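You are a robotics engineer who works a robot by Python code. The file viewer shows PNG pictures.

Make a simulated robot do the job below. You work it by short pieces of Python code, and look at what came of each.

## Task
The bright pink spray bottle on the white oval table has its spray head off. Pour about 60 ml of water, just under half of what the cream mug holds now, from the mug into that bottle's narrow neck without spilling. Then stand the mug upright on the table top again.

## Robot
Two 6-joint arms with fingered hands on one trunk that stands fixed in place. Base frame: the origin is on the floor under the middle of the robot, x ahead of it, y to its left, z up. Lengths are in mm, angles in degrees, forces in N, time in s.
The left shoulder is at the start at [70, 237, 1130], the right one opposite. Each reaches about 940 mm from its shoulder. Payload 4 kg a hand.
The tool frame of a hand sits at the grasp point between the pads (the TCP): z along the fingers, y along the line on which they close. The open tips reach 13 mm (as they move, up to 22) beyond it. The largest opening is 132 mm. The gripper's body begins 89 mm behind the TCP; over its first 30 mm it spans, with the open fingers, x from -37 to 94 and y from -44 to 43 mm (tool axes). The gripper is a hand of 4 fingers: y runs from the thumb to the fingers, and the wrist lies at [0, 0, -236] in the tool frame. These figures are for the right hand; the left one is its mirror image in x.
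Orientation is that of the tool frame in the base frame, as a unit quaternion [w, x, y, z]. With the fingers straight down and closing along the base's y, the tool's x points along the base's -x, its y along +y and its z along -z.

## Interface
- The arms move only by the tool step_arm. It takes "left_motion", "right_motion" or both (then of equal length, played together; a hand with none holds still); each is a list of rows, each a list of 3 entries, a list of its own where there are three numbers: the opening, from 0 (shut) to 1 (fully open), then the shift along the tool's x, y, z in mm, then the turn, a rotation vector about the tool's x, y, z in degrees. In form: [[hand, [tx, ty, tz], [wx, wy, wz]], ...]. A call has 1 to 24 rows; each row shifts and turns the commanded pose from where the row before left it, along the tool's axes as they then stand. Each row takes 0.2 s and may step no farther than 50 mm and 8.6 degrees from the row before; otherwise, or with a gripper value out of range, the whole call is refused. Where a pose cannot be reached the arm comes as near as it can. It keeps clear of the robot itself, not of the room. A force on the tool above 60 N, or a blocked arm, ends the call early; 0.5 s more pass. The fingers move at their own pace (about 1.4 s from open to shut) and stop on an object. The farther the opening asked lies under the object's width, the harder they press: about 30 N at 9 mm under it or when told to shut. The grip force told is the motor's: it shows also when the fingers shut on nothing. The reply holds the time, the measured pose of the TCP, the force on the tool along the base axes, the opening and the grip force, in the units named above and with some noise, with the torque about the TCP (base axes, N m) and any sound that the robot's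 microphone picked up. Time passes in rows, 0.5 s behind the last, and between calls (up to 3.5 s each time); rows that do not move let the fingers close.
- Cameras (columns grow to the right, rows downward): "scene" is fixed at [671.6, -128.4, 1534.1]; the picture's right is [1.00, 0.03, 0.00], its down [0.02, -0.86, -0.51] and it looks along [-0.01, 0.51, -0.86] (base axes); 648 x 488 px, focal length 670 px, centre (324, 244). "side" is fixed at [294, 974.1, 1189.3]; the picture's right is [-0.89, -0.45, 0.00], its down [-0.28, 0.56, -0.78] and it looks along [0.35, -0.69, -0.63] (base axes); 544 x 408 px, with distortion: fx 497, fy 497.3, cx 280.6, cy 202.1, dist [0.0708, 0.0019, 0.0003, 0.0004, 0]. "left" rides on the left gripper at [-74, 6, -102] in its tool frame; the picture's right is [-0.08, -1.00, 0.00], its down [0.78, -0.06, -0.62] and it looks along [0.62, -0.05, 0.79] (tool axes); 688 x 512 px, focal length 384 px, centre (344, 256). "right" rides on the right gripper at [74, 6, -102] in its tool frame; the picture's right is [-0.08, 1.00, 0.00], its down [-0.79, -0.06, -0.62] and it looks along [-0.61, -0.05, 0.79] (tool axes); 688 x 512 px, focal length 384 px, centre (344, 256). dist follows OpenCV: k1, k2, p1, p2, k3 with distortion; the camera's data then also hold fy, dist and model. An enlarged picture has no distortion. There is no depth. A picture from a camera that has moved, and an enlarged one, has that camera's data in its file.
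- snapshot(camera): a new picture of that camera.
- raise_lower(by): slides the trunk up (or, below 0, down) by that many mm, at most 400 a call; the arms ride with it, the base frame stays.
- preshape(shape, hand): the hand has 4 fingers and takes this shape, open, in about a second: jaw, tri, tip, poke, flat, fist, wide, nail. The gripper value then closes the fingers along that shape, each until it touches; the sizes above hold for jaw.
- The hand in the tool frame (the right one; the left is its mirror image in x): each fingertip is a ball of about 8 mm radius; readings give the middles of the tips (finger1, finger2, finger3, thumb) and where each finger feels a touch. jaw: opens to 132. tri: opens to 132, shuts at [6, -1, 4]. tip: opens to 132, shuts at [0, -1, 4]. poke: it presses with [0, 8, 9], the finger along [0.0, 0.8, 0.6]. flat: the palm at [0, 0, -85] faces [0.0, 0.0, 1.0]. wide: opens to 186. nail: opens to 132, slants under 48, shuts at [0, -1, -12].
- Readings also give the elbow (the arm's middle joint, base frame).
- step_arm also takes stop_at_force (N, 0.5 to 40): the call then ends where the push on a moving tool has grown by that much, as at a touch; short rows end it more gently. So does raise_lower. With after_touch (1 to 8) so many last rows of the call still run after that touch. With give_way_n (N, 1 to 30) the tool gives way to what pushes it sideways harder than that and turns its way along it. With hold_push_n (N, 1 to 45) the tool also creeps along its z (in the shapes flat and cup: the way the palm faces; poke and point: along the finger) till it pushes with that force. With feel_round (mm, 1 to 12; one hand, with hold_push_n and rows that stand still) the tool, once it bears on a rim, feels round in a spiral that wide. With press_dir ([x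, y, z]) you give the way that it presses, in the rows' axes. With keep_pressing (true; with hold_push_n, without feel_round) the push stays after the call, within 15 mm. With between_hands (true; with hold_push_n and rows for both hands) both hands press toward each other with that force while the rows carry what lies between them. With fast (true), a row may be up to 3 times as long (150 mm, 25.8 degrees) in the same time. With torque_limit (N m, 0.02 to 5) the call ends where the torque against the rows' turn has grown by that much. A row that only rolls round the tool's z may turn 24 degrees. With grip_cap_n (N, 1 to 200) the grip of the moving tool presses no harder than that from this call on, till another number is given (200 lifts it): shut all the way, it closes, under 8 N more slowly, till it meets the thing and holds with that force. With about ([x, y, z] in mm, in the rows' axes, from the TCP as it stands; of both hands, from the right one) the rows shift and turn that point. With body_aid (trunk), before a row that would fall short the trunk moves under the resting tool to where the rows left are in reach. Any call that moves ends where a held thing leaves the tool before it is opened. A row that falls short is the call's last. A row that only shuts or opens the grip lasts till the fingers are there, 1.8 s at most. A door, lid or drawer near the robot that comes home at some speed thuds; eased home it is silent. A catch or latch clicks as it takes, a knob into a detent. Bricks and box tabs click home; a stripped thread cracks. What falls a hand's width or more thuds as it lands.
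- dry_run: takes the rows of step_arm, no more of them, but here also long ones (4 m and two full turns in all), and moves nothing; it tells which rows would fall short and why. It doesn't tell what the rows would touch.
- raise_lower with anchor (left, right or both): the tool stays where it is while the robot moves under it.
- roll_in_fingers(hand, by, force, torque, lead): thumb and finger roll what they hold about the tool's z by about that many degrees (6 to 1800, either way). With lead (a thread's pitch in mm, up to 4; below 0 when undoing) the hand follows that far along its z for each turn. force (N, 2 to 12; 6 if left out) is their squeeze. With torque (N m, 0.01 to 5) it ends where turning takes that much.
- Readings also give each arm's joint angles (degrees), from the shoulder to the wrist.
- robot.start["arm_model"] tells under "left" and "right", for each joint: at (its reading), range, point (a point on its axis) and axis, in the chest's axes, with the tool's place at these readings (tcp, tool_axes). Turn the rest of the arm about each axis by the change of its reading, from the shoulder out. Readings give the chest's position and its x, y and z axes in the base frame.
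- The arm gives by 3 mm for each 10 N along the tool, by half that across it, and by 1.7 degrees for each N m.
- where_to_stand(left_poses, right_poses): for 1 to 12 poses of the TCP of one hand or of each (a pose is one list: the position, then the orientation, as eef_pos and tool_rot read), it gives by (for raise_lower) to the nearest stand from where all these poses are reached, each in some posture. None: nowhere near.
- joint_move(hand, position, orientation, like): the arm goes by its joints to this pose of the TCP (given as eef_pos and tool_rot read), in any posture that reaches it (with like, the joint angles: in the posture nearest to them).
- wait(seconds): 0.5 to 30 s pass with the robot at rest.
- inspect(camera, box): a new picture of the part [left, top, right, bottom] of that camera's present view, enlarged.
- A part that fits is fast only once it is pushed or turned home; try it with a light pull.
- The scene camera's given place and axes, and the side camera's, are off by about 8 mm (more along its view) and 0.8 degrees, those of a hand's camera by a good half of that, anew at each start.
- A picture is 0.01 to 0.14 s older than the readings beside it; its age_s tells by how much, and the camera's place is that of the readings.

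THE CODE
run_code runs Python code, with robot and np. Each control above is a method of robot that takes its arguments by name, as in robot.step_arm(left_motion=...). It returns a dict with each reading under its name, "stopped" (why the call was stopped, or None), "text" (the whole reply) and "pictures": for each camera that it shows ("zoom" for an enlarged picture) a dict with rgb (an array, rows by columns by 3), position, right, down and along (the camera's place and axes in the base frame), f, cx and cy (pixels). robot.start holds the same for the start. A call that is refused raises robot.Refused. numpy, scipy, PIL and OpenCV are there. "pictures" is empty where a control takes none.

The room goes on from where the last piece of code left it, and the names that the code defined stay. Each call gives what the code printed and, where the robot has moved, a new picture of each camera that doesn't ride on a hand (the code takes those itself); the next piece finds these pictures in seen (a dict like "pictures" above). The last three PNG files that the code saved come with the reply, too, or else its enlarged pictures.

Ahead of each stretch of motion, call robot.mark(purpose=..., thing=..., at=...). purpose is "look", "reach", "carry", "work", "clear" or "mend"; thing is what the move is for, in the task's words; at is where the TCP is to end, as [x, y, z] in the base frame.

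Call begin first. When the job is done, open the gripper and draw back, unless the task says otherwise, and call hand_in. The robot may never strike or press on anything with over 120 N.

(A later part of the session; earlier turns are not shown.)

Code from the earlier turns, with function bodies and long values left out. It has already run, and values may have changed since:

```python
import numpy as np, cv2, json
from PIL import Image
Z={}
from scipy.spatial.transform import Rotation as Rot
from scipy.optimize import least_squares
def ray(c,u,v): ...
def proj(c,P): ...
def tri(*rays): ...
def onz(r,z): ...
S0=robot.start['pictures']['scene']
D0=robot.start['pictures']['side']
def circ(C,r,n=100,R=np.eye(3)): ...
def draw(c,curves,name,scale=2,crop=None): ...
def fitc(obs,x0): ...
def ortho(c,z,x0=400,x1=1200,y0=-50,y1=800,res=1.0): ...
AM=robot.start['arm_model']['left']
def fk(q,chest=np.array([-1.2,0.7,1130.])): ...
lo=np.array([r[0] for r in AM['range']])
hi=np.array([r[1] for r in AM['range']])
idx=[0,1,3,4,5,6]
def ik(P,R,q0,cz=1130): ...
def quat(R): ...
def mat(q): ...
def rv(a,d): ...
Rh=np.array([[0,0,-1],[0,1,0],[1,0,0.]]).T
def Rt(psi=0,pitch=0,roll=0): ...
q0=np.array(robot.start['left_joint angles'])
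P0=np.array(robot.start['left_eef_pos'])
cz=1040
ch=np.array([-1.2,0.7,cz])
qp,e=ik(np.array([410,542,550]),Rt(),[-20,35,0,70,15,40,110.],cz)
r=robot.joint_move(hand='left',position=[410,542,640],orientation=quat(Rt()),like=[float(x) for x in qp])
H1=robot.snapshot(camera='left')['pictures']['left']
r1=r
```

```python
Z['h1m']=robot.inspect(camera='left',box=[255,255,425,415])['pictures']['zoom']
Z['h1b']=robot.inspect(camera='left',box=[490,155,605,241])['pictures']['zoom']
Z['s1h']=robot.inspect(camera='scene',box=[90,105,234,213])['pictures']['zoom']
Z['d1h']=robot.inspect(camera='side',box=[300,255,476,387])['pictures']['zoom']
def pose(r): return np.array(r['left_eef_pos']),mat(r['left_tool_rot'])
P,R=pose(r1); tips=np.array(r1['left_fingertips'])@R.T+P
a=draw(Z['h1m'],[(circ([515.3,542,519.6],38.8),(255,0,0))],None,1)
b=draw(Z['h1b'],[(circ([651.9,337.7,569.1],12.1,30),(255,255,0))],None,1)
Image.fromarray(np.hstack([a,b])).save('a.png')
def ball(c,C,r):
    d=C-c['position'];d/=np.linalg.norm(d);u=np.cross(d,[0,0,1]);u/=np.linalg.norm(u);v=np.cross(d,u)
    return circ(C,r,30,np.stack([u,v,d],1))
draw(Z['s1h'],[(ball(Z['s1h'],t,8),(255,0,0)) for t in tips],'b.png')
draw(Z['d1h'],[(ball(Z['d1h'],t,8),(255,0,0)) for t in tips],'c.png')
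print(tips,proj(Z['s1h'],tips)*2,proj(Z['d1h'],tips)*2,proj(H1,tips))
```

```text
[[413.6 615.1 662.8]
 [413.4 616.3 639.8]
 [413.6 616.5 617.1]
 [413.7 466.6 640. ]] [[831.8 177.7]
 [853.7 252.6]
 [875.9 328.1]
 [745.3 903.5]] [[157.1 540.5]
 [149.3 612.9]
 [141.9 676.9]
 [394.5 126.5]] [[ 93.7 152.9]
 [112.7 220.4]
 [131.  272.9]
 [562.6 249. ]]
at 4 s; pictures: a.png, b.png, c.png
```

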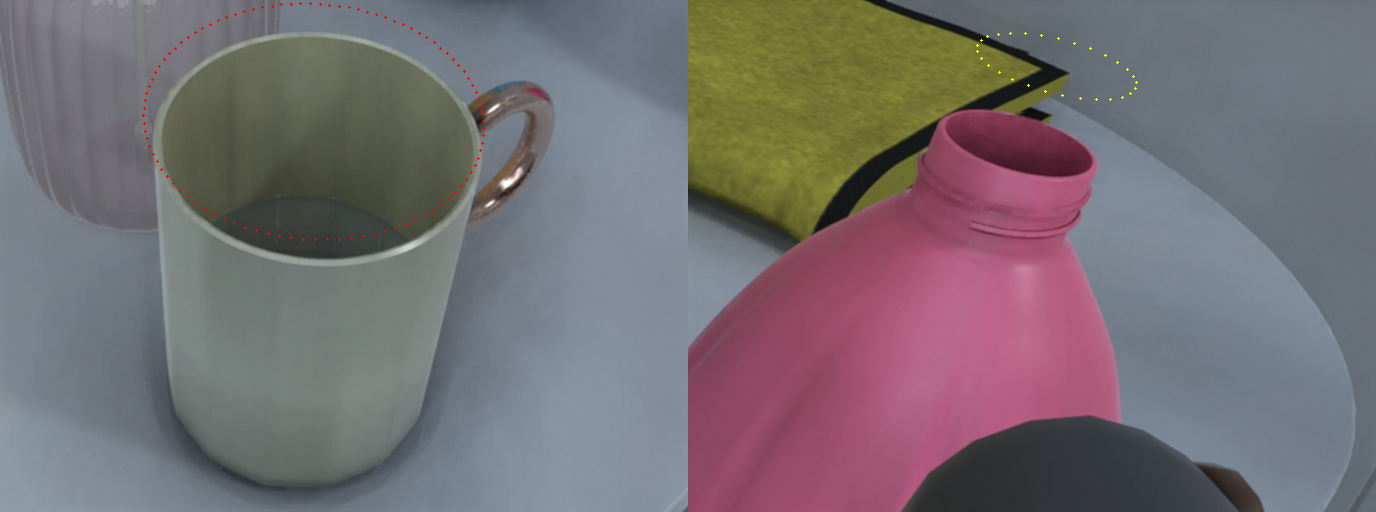

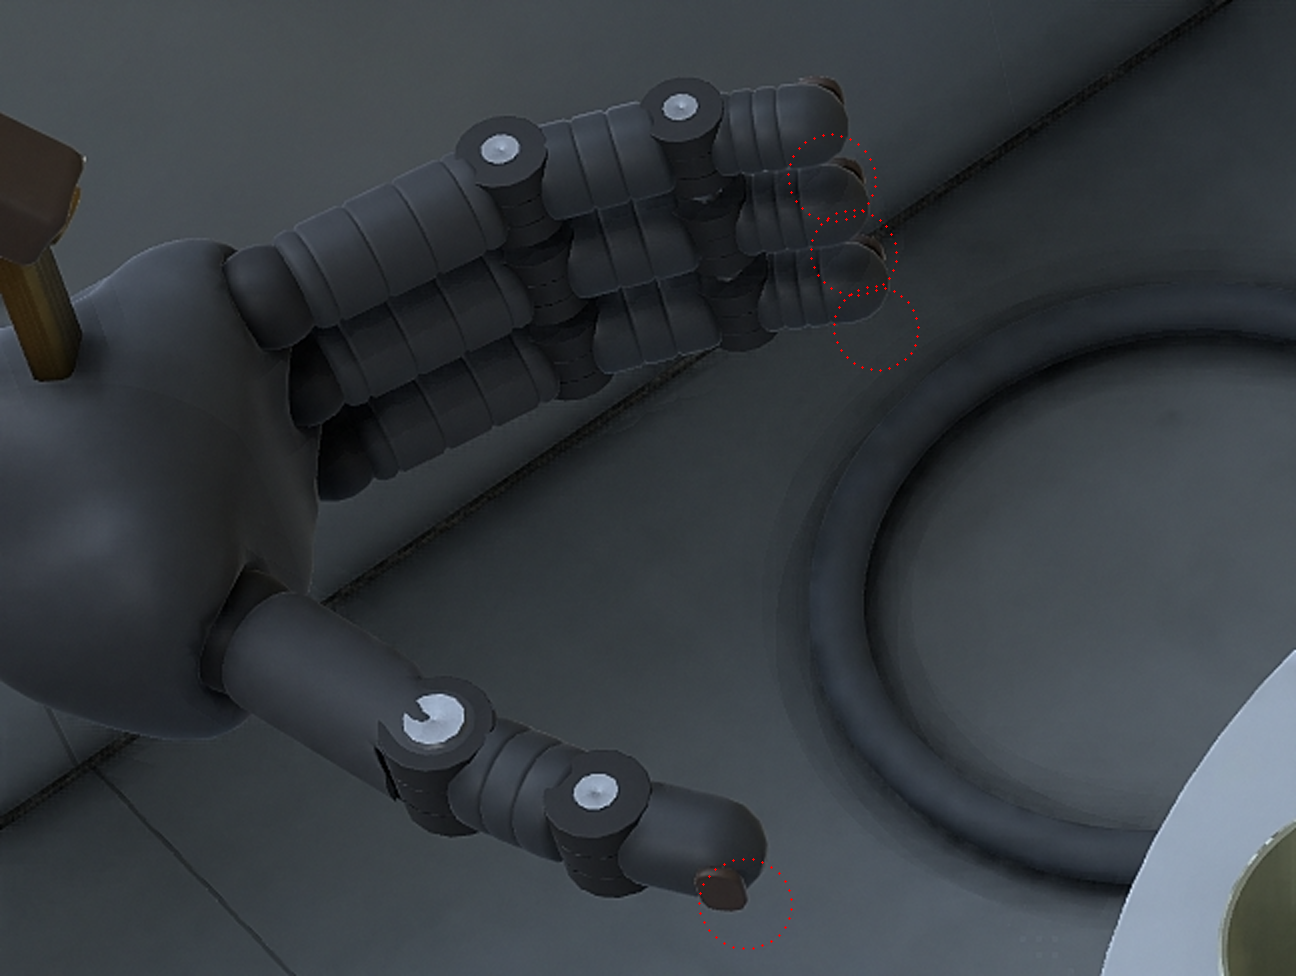

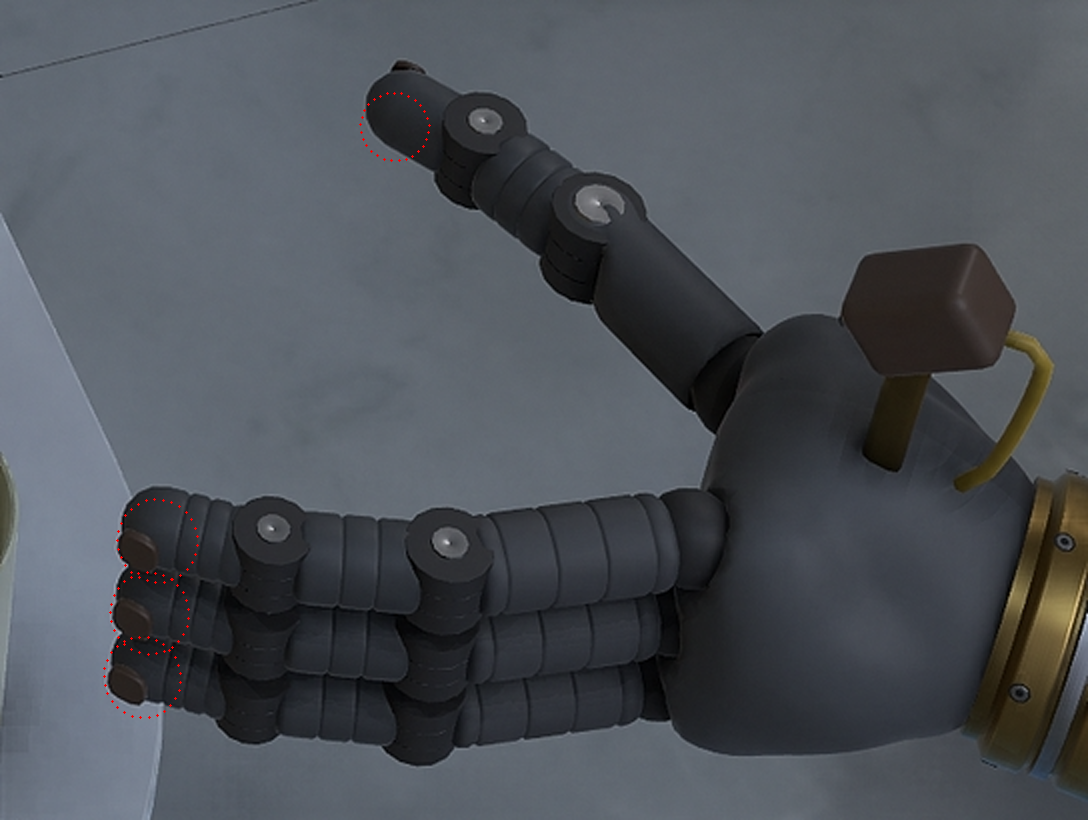

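```python
r2=robot.raise_lower(by=-90);print(r2['text'])
H2=robot.snapshot(camera='left')['pictures']['left']
Image.fromarray(H2['rgb']).resize((1376,1024),Image.LANCZOS).save('a.png')
Image.fromarray(H1['rgb']).resize((1376,1024),Image.LANCZOS).save('b.png')
```

```text
t: 5.9
left_eef_pos: [409.5, 542.4, 550.2]
left_tool_rot: [0.706, -0.002, 0.708, 0.003]
left_wrist_force: [0.8, 1.0, -0.2]
left_ft_torque: [0.0, 0.02, 0.0]
left_gripper_width: 132.0
left_grip_force: 0.0
left_shape: jaw
left_fingertips: [[-22.8, 72.9, 4.6], [0.2, 74.1, 4.5], [22.9, 74.3, 4.8], [0.0, -75.6, 4.0]]
left_joint angles: [-33.5, 40.9, 0.0, 77.2, 31.7, 43.7, 101.9]
left_elbow: [-54.6, 469.1, 799.0]
right_eef_pos: [578.6, -236.1, 605.5]
right_tool_rot: [0.0, 0.0, 1.0, -0.001]
right_wrist_force: [0.7, 0.6, 0.5]
right_ft_torque: [0.02, -0.03, -0.01]
right_gripper_width: 132.2
right_grip_force: 0.0
right_shape: jaw
right_fingertips: [[22.4, 74.0, 4.3], [-0.4, 74.0, 4.3], [-22.8, 73.9, 5.5], [-0.6, -74.8, 4.1]]
right_joint angles: [25.8, 0.0, 0.0, 88.2, 0.0, -114.0, -90.0]
right_elbow: [255.4, -237.5, 732.8]
trunk travel left (down, up): [-522.0, 418.0]
chest position: [0.6, 0.2, 1040.6]
chest axes: [[1.0, 0.0, 0.0], [0.0, 1.0, 0.0001], [0.0, -0.0001, 1.0]]
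at 6 s; pictures: scene, side, a.png, b.png
```

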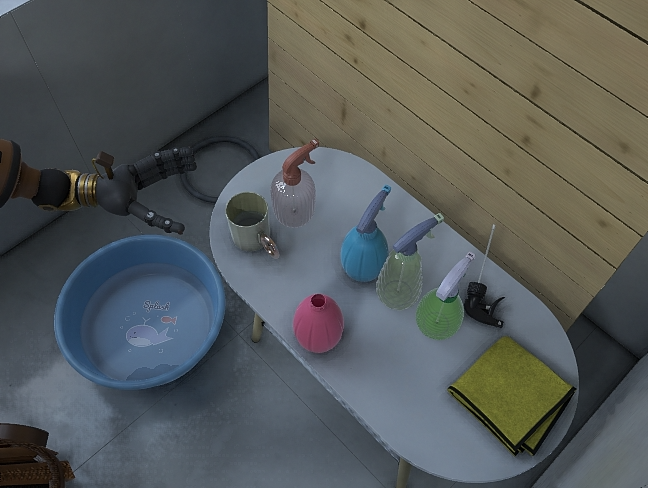

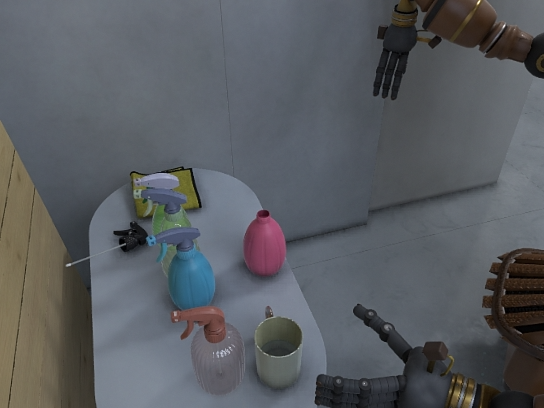

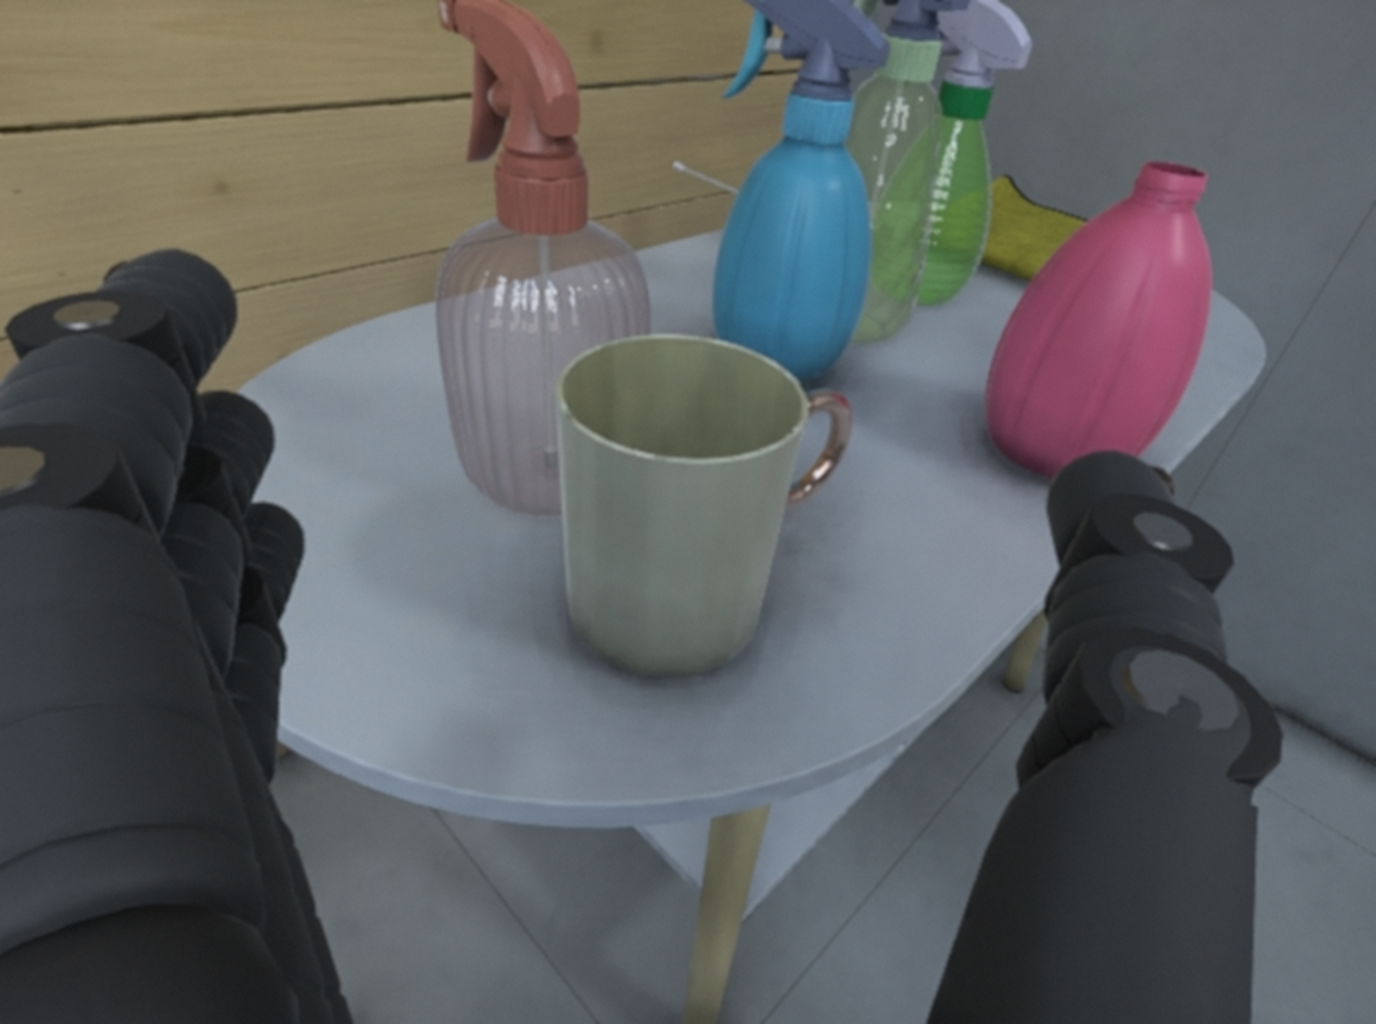

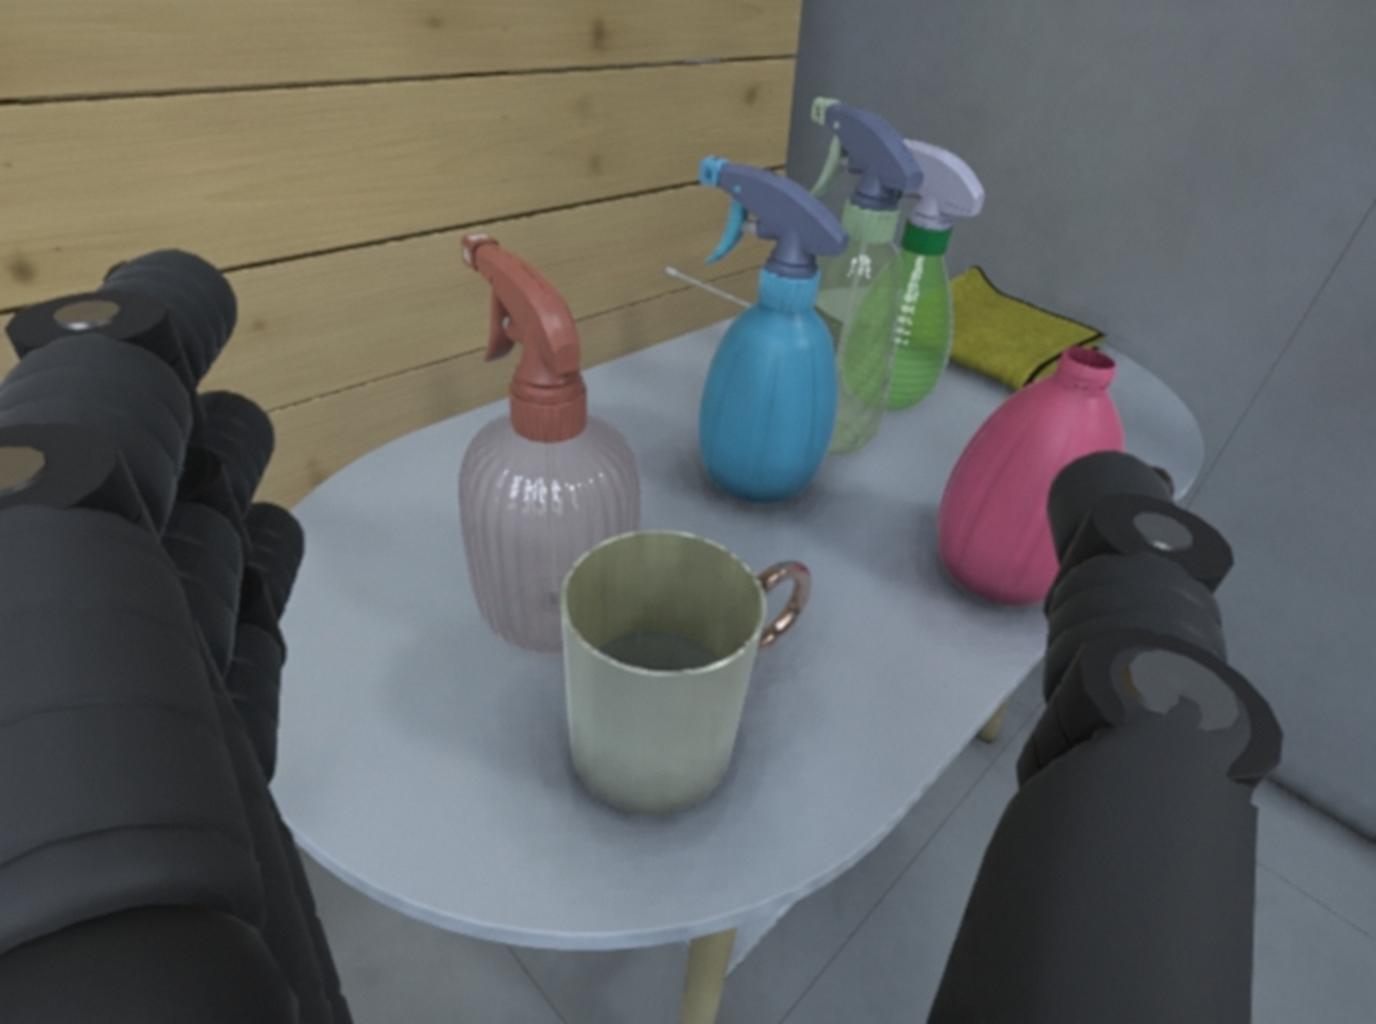

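```python
Z['h2m']=robot.inspect(camera='left',box=[265,155,435,345])['pictures']['zoom']
Z['h2b']=robot.inspect(camera='left',box=[530,55,645,141])['pictures']['zoom']
Z['s2h']=robot.inspect(camera='scene',box=[100,135,244,243])['pictures']['zoom']
Z['d2h']=robot.inspect(camera='side',box=[300,290,457,408])['pictures']['zoom']
Z['d2r']=robot.inspect(camera='side',box=[345,20,465,110])['pictures']['zoom']
P,R=pose(r2); tips2=np.array(r2['left_fingertips'])@R.T+P
tipsR=np.array(r2['right_fingertips'])@mat(r2['right_tool_rot']).T+np.array(r2['right_eef_pos'])
Image.fromarray(np.hstack([Z['h2m']['rgb'],Z['h2b']['rgb']])).save('a.png')
draw(Z['s2h'],[(ball(Z['s2h'],t,8),(255,0,0)) for t in tips2],'b.png')
a=draw(Z['d2h'],[(ball(Z['d2h'],t,8),(255,0,0)) for t in tips2],None)
b=draw(Z['d2r'],[(ball(Z['d2r'],t,8),(255,0,0)) for t in tipsR],None)
Image.fromarray(np.vstack([a,b])).save('c.png')
print(a.shape,proj(Z['s2h'],tips2)*2,proj(Z['d2h'],tips2)*2,proj(Z['d2r'],tipsR)*2)
```

```text
(820, 1088, 3) [[823.8 203.6]
 [842.9 268.8]
 [862.5 334.9]
 [748.3 895.6]] [[149.9 640.9]
 [142.3 710. ]
 [135.2 770.8]
 [399.8 169.6]] [[434.9 720.3]
 [354.6 702.7]
 [276.3 689.4]
 [508.4 492.8]]
at 6 s; pictures: a.png, b.png, c.png
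```

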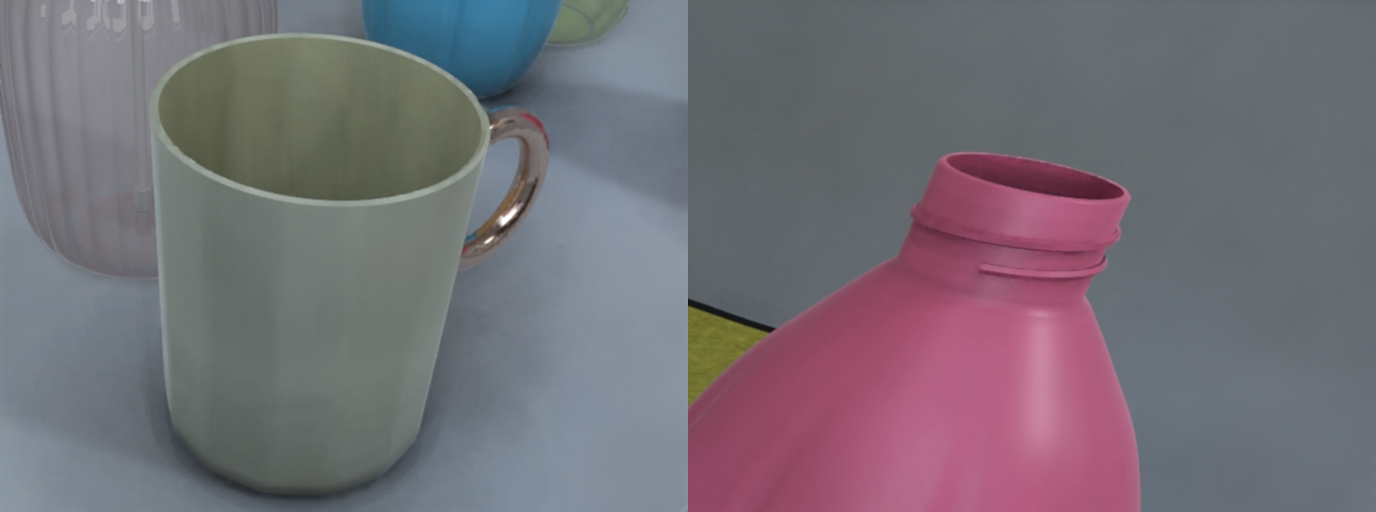

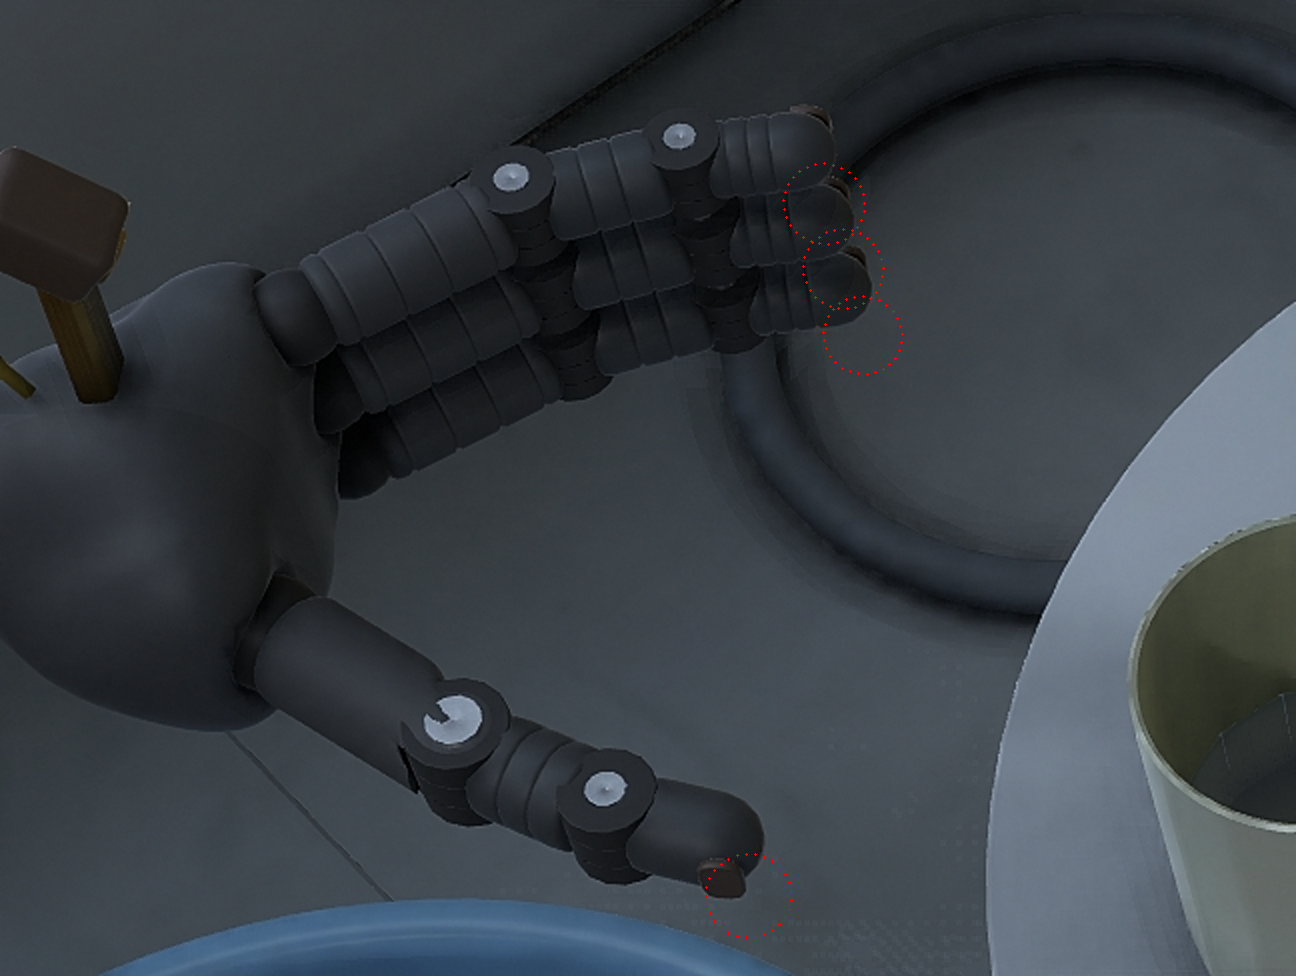

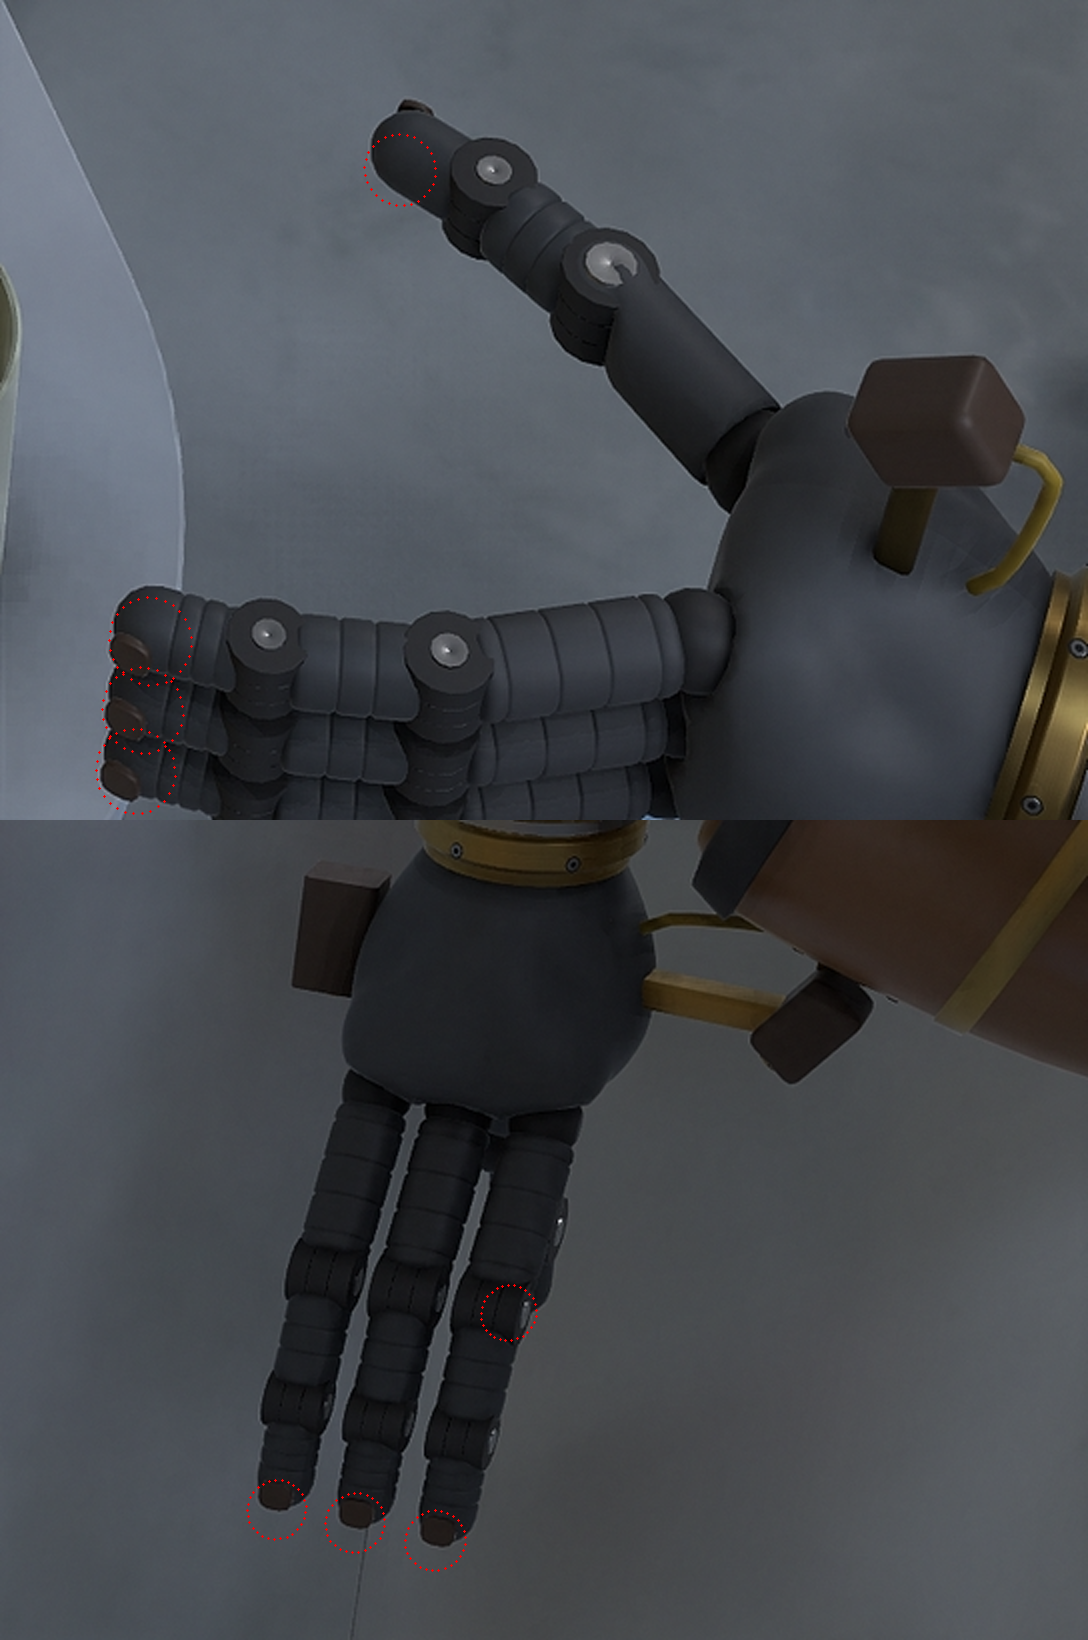

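```python
def corr(c,x):
    B=np.stack([c['right'],c['down'],c['along']],1).astype(float)
    U,_,V=np.linalg.svd(B);B=U@V
    B2=B@Rot.from_rotvec(np.radians(x[3:6])).as_matrix()
    d=dict(c);d['position']=np.array(c['position'])+B@x[:3];d['right'],d['down'],d['along']=B2.T
    return d
F0={'s':670.4,'d':497.,'h':384.1}
def cdist(c,C,r,pts,R=np.eye(3)):
    uv=proj(c,circ(C,r,181,R));out=[]
    a=uv[:-1];e=uv[1:]-a;L=(e*e).sum(1)
    for p in np.array(pts,float):
        t=np.clip(((p-a)*e).sum(1)/L,0,1);d=np.linalg.norm(a+t[:,None]*e-p,axis=1);i=d.argmin()
        out.append(d[i]*np.sign(e[i,0]*(p-a[i])[1]-e[i,1]*(p-a[i])[0]))
    return np.array(out)
known=[('s',Z['s1h'],tips,np.array([(805,124),(826,202),(846,281),(720,846)])/2),
 ('d',Z['d1h'],tips[[0,3]],np.array([(162,526),(402,107)])/2),
 ('s',Z['s2h'],tips2,np.array([(793,153),(813,219),(832,287),(720,835)])/2),
 ('d',Z['d2h'],tips2[[0,3]],np.array([(154,627),(409,149)])/2),
 ('d',Z['d2r'],tipsR[:3],np.array([(448,696),(366,678),(286,661)])/2)]
sil=[(0,[(236,305),(175,250),(218,265)]),(1,[(274,440),(228,392),(260,407)]),(2,[(304,548),(265,503),(293,517)]),(3,[(1048,505),(1110,451),(1065,468)])]
rimobs=[('s',Z['sm'],[[195,161],[387.5,151.5],[295,75],[285,236.5]]),('d',Z['dm'],[[164,160],[366,148],[262,68],[262,237]]),
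 ('h',Z['h1m'],[[153,145],[481,150],[305,33],[328,265]]),('h',Z['h2m'],[[151,108],[490,130],[305,33],[335,206]])]
neckobs=[('s',Z['sb'],[[265,139],[333,139],[299,108],[299,169]]),('d',Z['db'],[[235,87],[294,85],[264,68],[265,104]]),
 ('h',Z['h1b'],[[937-688,124],[1097-688,163],[975-688,110],[1060-688,179]]),('h',Z['h2b'],[[940-688,160],[1131-688,196],[1030-688,158],[1040-688,195]])]
feat=[[('s',S0,(493.5,226)),('d',D0,(67.5,266)),('h',H1,(335,135.5)),('h',H2,(339,83))],
 [('s',Z['st'],(540,223)),('d',Z['dt'],(92,105)),('h',H1,(488,134)),('h',H2,(502,88))],
 [('s',S0,(386.5,189)),('d',D0,(151,240.5)),('h',H1,(356,85))]]
def unpack(x): return {'s':x[0:6],'d':x[6:12],'h':x[12:18]}
def res(x):
    E=unpack(x);r=[]
    r+=list(x[0:6]/[5,5,8,.5,.5,.5])+list(x[6:12]/[5,5,8,.5,.5,.5])+list(x[12:18]/[3,3,4,.3,.3,.3])
    for k,c,Pk,uv in known: r+=list(((proj(corr(c,E[k]),Pk)-uv)*F0[k]/c['f']/0.5).ravel())
    ch=corr(H1,E['h'])
    for i,pts in sil:
        for u,v in pts:
            o,d=ray(ch,u/2,v/2);r.append((np.linalg.norm(np.cross(tips[i]-o,d))-x[26+(i==3)])/0.6)
    r+=[(x[26]-8)/.5,(x[27]-8.5)/.5]
    for k,c,p in rimobs: r+=list(cdist(corr(c,E[k]),x[18:21],x[21],p)*F0[k]/c['f']/0.4)
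    for k,c,p in neckobs: r+=list(cdist(corr(c,E[k]),x[22:25],x[25],p)*F0[k]/c['f']/0.4)
    for j,fe in enumerate(feat):
        for k,c,p in fe: r+=list(((proj(corr(c,E[k]),x[28+3*j:31+3*j])-p)*F0[k]/c['f']/1.0).ravel())
    return np.array(r)
x0=np.r_[np.zeros(18),515,540,510,39,655,335,558,12.5,8,8.5,973,549,465,1080,241,455,762,529,605]
sol=least_squares(res,x0,loss='soft_l1');X=sol.x;E=unpack(X)
np.set_printoptions(precision=2,suppress=True)
print(E,X[18:28]);print(sol.fun)
print(np.sqrt(np.diag(np.linalg.inv(sol.jac.T@sol.jac)))[:26])
```

```text
{'s': array([  1.6 ,   8.52, -16.82,  -0.17,   0.34,   0.03]), 'd': array([-0.04,  2.11,  3.72, -0.21, -0.09, -0.03]), 'h': array([ 3.5 ,  0.27, -2.76,  0.05, -0.14, -0.08])} [520.43 538.11 505.37  39.49 659.17 330.65 552.68  12.7    8.17   8.14]
[ 0.32  1.7  -2.1  -0.33  0.68  0.07 -0.01  0.42  0.47 -0.41 -0.18 -0.06
  1.17  0.09 -0.69  0.18 -0.46 -0.28 -0.4   1.28 -0.29  0.51  0.14 -0.37
 -0.18 -0.38  0.37 -0.84 -0.08  0.61  0.22  0.25 -0.04  0.02  0.05 -0.46
  0.15  0.17  0.62 -1.1  -0.5   0.68 -0.24 -0.71  0.06 -0.63  0.35  0.18
 -1.29  0.25  0.73  0.2   0.14  0.69  0.23 -0.77 -0.18 -0.15  0.2  -1.11
  0.35 -0.71 -0.14 -0.09 -0.49  0.82 -0.29  0.16 -0.32 -0.5  -0.87  1.16
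 -0.45 -0.38  1.49 -1.14  1.08  0.55 -0.2  -1.03 -0.32 -1.08 -0.05  0.07
  0.37 -1.77  0.39  0.35  0.29 -0.86  0.33  0.44 -0.52  0.41 -0.14 -0.09
 -0.21 -0.44 -0.18  0.37  0.13 -0.02 -0.14  0.7   0.84 -0.32 -1.26 -0.37
 -0.33 -0.17 -0.19  0.03 -0.23 -0.07  0.05  0.04]
[3.78 5.01 4.52 0.24 0.18 0.15 2.11 2.45 2.61 0.14 0.13 0.16 0.7  0.56
 0.65 0.14 0.15 0.13 0.64 0.48 0.58 0.2  0.95 0.95 0.91 0.17]
at 6 s; pictures: none, as the robot has not moved
```

```python
def cc(c):
    p=np.array(c['position'])
    k='s' if np.linalg.norm(p-S0['position'])<1 else 'd' if np.linalg.norm(p-D0['position'])<1 else 'h'
    return corr(c,E[k])
MC=X[18:21].copy();NC=X[22:25].copy()
def axd(c,u,v,C):
    o,d=ray(cc(c),u,v);t=np.dot(C[:2]-o[:2],d[:2])/np.dot(d[:2],d[:2]);p=o+t*d
    return np.linalg.norm(p[:2]-C[:2]),p[2]
def hitcyl(c,u,v,C,rad,far=True):
    o,d=ray(cc(c),u,v);a=d[:2]@d[:2];b=2*d[:2]@(o[:2]-C[:2]);k=((o[:2]-C[:2])**2).sum()-rad**2
    t=(-b+(1 if far else -1)*np.sqrt(b*b-4*a*k))/2/a;return o+t*d
print('mug side',[np.array(axd(Z['h2m'],u,v,MC)) for u,v in [(153,150),(157,250),(163,360),(170,420),(484,160),(462,262),(432,370),(418,430)]])
for rad in [36,37,38]:
    print('water',rad,[round(hitcyl(c,u,v,MC,rad)[2],1) for c,u,v in [(Z['sm'],615/2,322/2),(Z['sm'],545/2,333/2),(Z['sm'],483/2,372/2),(Z['dm'],266,163),(Z['dm'],228,170),(Z['h1m'],278,197),(Z['h1m'],337,201)]])
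for rad in [30,33,36]:
    print('base',rad,[round(hitcyl(c,u,v,MC,rad,False)[2],1) for c,u,v in [(Z['sm'],615/2,692/2),(Z['dm'],268,366),(Z['h1m'],295,487),(Z['h2m'],300,494)]])
print('bottle',[np.array(axd(Z['db'],u,v,NC)) for u,v in [(234,103),(218,117),(200,140),(185,175),(175,215),(172,250),(178,295),(298,103),(318,118),(338,145),(355,185),(365,230),(367,260),(360,300)]])
print('bottle h',[np.array(axd(Z['h2b'],u-688,v,NC)) for u,v in [(897,258),(830,295),(760,345),(690,410),(1088,297),(1112,350),(1130,410),(1140,480)]])
RB=tri(ray(cc(H1),274,195),ray(cc(H2),271,92),ray(cc(S0),292,177),ray(cc(D0),215,331));print('red',RB)
print([np.array(axd(H2,u/2,v/2,RB[0])) for u,v in [(437,310),(443,380),(460,460),(651,310)]])
print('handle',tri(ray(cc(Z['sm']),815/2,615/2),ray(cc(Z['h2m']),532,118),ray(cc(Z['h1m']),535,92)))
print('table edge',[onz(ray(cc(H2),u/2,v/2),405) for u,v in [(600,803),(400,777),(800,780),(950,705)]],[onz(ray(cc(H1),u/2,v/2),405) for u,v in [(600,933),(400,895),(800,885)]])
Z['sm2']=robot.inspect(camera='scene',box=[215,188,287,242])['pictures']['zoom']
Z['dm2']=robot.inspect(camera='side',box=[240,310,320,370])['pictures']['zoom']
draw(cc(Z['sm2']),[(circ(MC,39.5),(255,0,0)),(circ(MC,37.5),(255,255,0)),(circ(MC-[0,0,61],37.5),(0,255,0))],'a.png')
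draw(cc(Z['dm2']),[(circ(MC,39.5),(255,0,0)),(circ(MC,37.5),(255,255,0)),(circ(MC-[0,0,61],37.5),(0,255,0))],'b.png')
draw(cc(Z['h1m']),[(circ(MC,39.5),(255,0,0)),(circ(MC,37.5),(255,255,0)),(circ(MC-[0,0,61],37.5),(0,255,0)),(circ(MC-[0,0,98],32),(0,255,255))],'c.png')
```

```text
mug side [array([ 39.7 , 494.76]), array([ 39.52, 465.25]), array([ 38.86, 427.07]), array([ 37.38, 402.89]), array([ 38.98, 499.59]), array([ 38.58, 469.27]), array([ 36.28, 430.75]), array([ 35.57, 406.43])]
water 36 [np.float64(444.8), np.float64(445.8), np.float64(446.1), np.float64(445.9), np.float64(446.1), np.float64(445.7), np.float64(445.2)]
water 37 [np.float64(443.3), np.float64(444.3), np.float64(444.1), np.float64(444.5), np.float64(444.6), np.float64(444.6), np.float64(444.1)]
water 38 [np.float64(441.8), np.float64(442.7), np.float64(442.3), np.float64(443.1), np.float64(443.0), np.float64(443.5), np.float64(443.0)]
base 30 [np.float64(398.6), np.float64(399.9), np.float64(400.2), np.float64(402.9)]
base 33 [np.float64(403.9), np.float64(405.1), np.float64(405.3), np.float64(406.6)]
base 36 [np.float64(409.2), np.float64(410.2), np.float64(410.5), np.float64(410.2)]
bottle [array([ 13.3 , 544.77]), array([ 20.46, 537.33]), array([ 28.75, 524.82]), array([ 36.17, 505.  ]), array([ 41.7 , 481.45]), array([ 44.09, 459.92]), array([ 42.73, 430.64]), array([ 14.25, 543.68]), array([ 22.8 , 535.09]), array([ 31.44, 519.55]), array([ 38.95, 495.97]), array([ 43.55, 468.48]), array([ 44.57, 449.49]), array([ 41.48, 423.14])]
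bottle h [array([ 12.92, 538.35]), array([ 19.77, 531.51]), array([ 26.6 , 522.52]), array([ 32.92, 510.95]), array([ 13.34, 538.51]), array([ 19.32, 532.36]), array([ 25.05, 525.09]), array([ 30.5 , 516.15])]
red (array([603.38, 593.21, 540.07]), [4.1, 1.4, 4.4, 3.0])
[array([ 43.9, 494.3]), array([ 45.21, 463.74]), array([ 42.6 , 422.89]), array([ 41.23, 494.64])]
handle (array([569.06, 477.14, 481.43]), [2.8, 1.5, 1.6])
table edge [array([437.48, 556.28, 405.  ]), array([443.06, 619.35, 405.  ]), array([449.01, 492.26, 405.  ]), array([482.82, 433.47, 405.  ])] [array([437.84, 553.93, 405.  ]), array([448.82, 632.71, 405.  ]), array([459.72, 474.35, 405.  ])]
at 6 s; pictures: a.png, b.png, c.png
```

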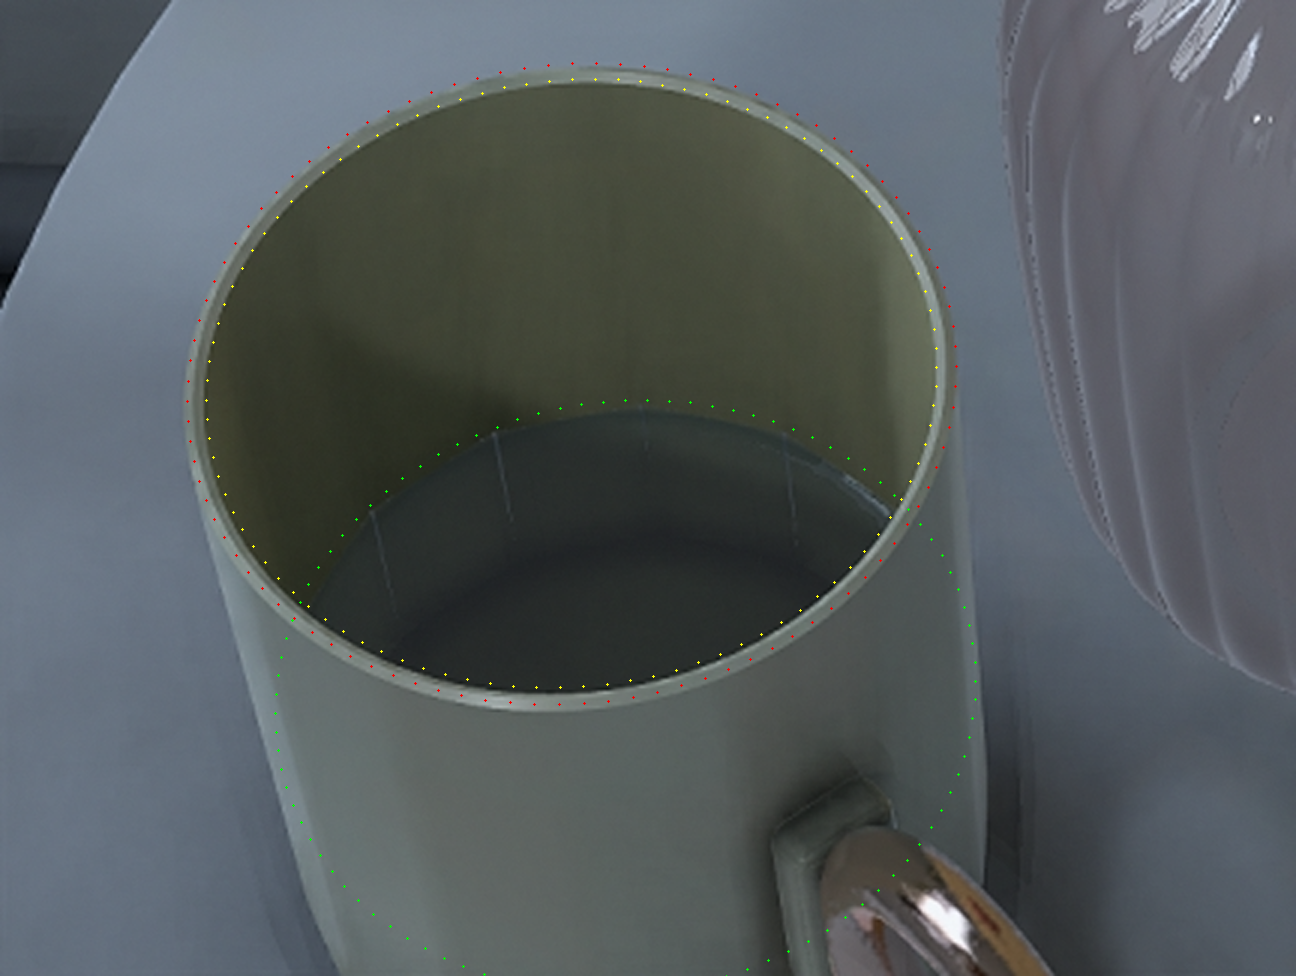

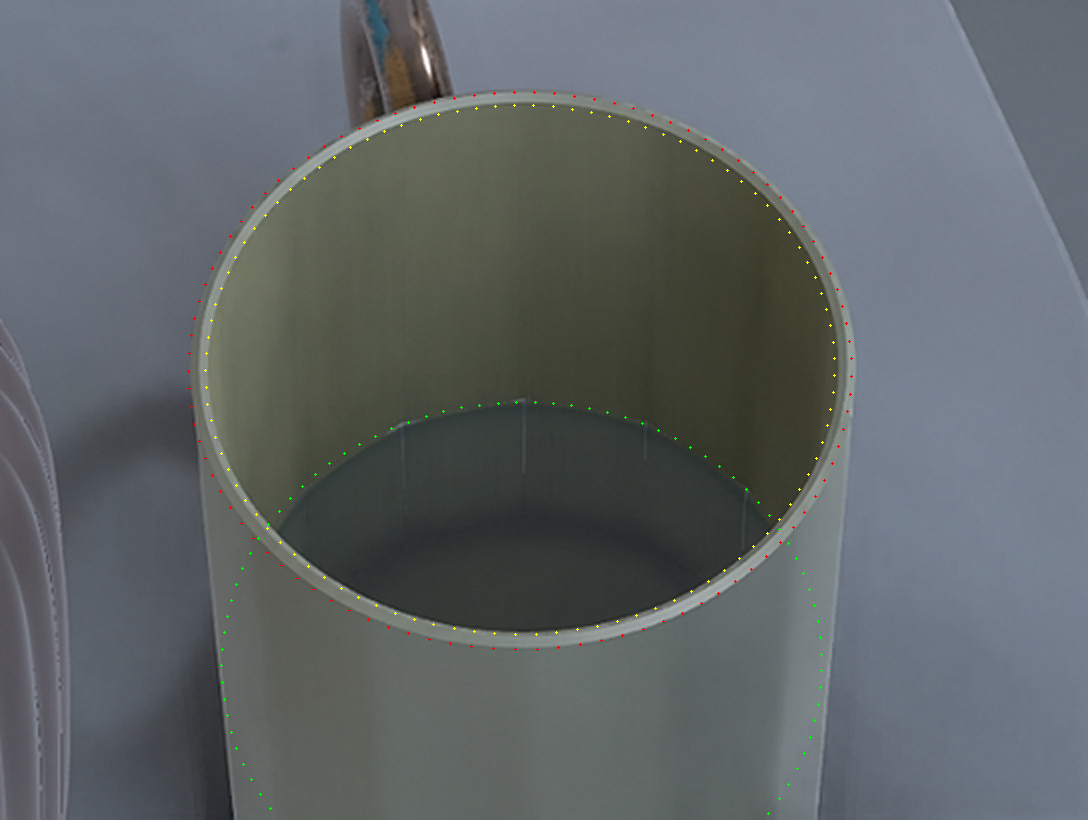

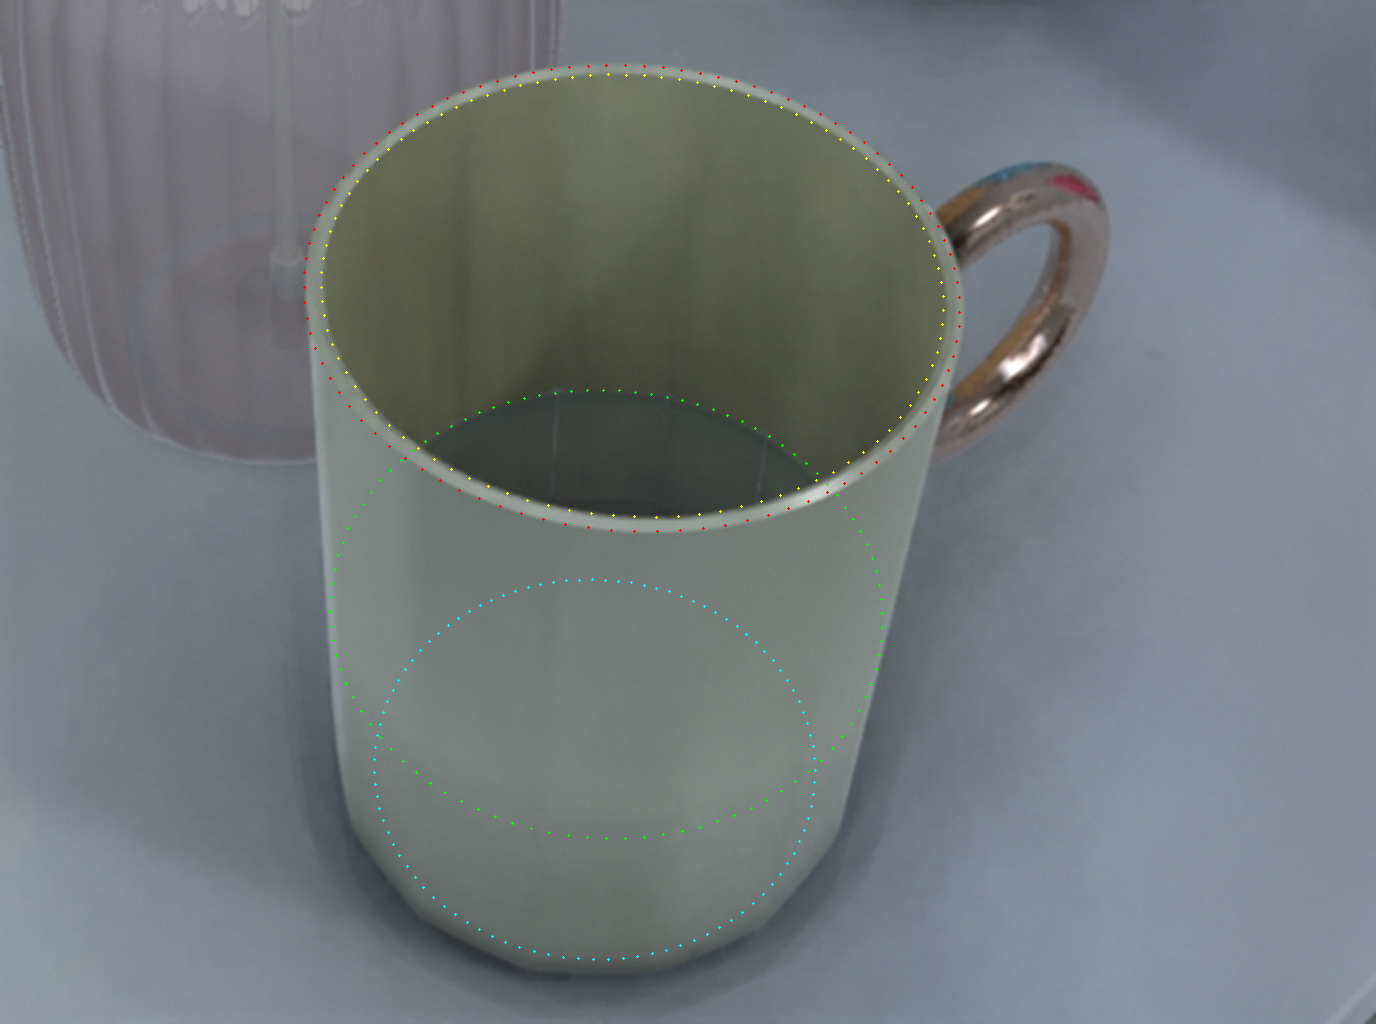

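```python
np.set_printoptions(precision=1,suppress=True)
CP,CR=np.array([409.5,542.4,550.2]),mat(r2['left_tool_rot'])
def rows_to(poses,P=None,R=None):
    P=CP if P is None else P;R=CR if R is None else R;rows=[]
    for g,p,r in poses:
        rows.append([float(g),[float(v) for v in R.T@(np.array(p)-P)],[float(v) for v in np.degrees(Rot.from_matrix(R.T@r).as_rotvec())]])
        P,R=np.array(p,float),r
    return rows,P,R
def brief(r):
    P,R=pose(r)
    print('t',r['t'],'stopped',r['stopped'],'pos',P,'err',P-CP,'roterr',np.round(np.degrees(Rot.from_matrix(R@CR.T).as_rotvec()),2).tolist(),'F',r['left_wrist_force'],'T',r['left_ft_torque'],'w',r['left_gripper_width'],'g',r['left_grip_force'],'q',r['left_joint angles'])
def go(poses,**kw):
    global CP,CR
    rows,P,R=rows_to(poses)
    r=robot.step_arm(left_motion=rows,**kw);CP,CR=P,R;brief(r);return r
def ease(n): 
    s=np.arange(1,n+1)/n;return s*s*(3-2*s)
def bez(pts,s):
    pts=[np.array(p,float) for p in pts]
    while len(pts)>1: pts=[a*(1-s)+b*s for a,b in zip(pts,pts[1:])]
    return pts[0]
G=np.array([514.4,539.1,452.5])
poses=[(1-0.2*min(1,s*1.5),bez([CP,[420,540,480],[450,539.1,452.5],G],s),Rt()) for s in ease(12)]
print(robot.dry_run(left_motion=rows_to(poses)[0])['text'])
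```

```text
every row is in reach
left fingertips at the last pose, as now bent (base frame): [[521.0, 612.0, 476.0], [521.0, 612.0, 453.0], [521.0, 612.0, 430.0], [519.0, 462.0, 453.0]]
at 6 s; pictures: scene, side
```

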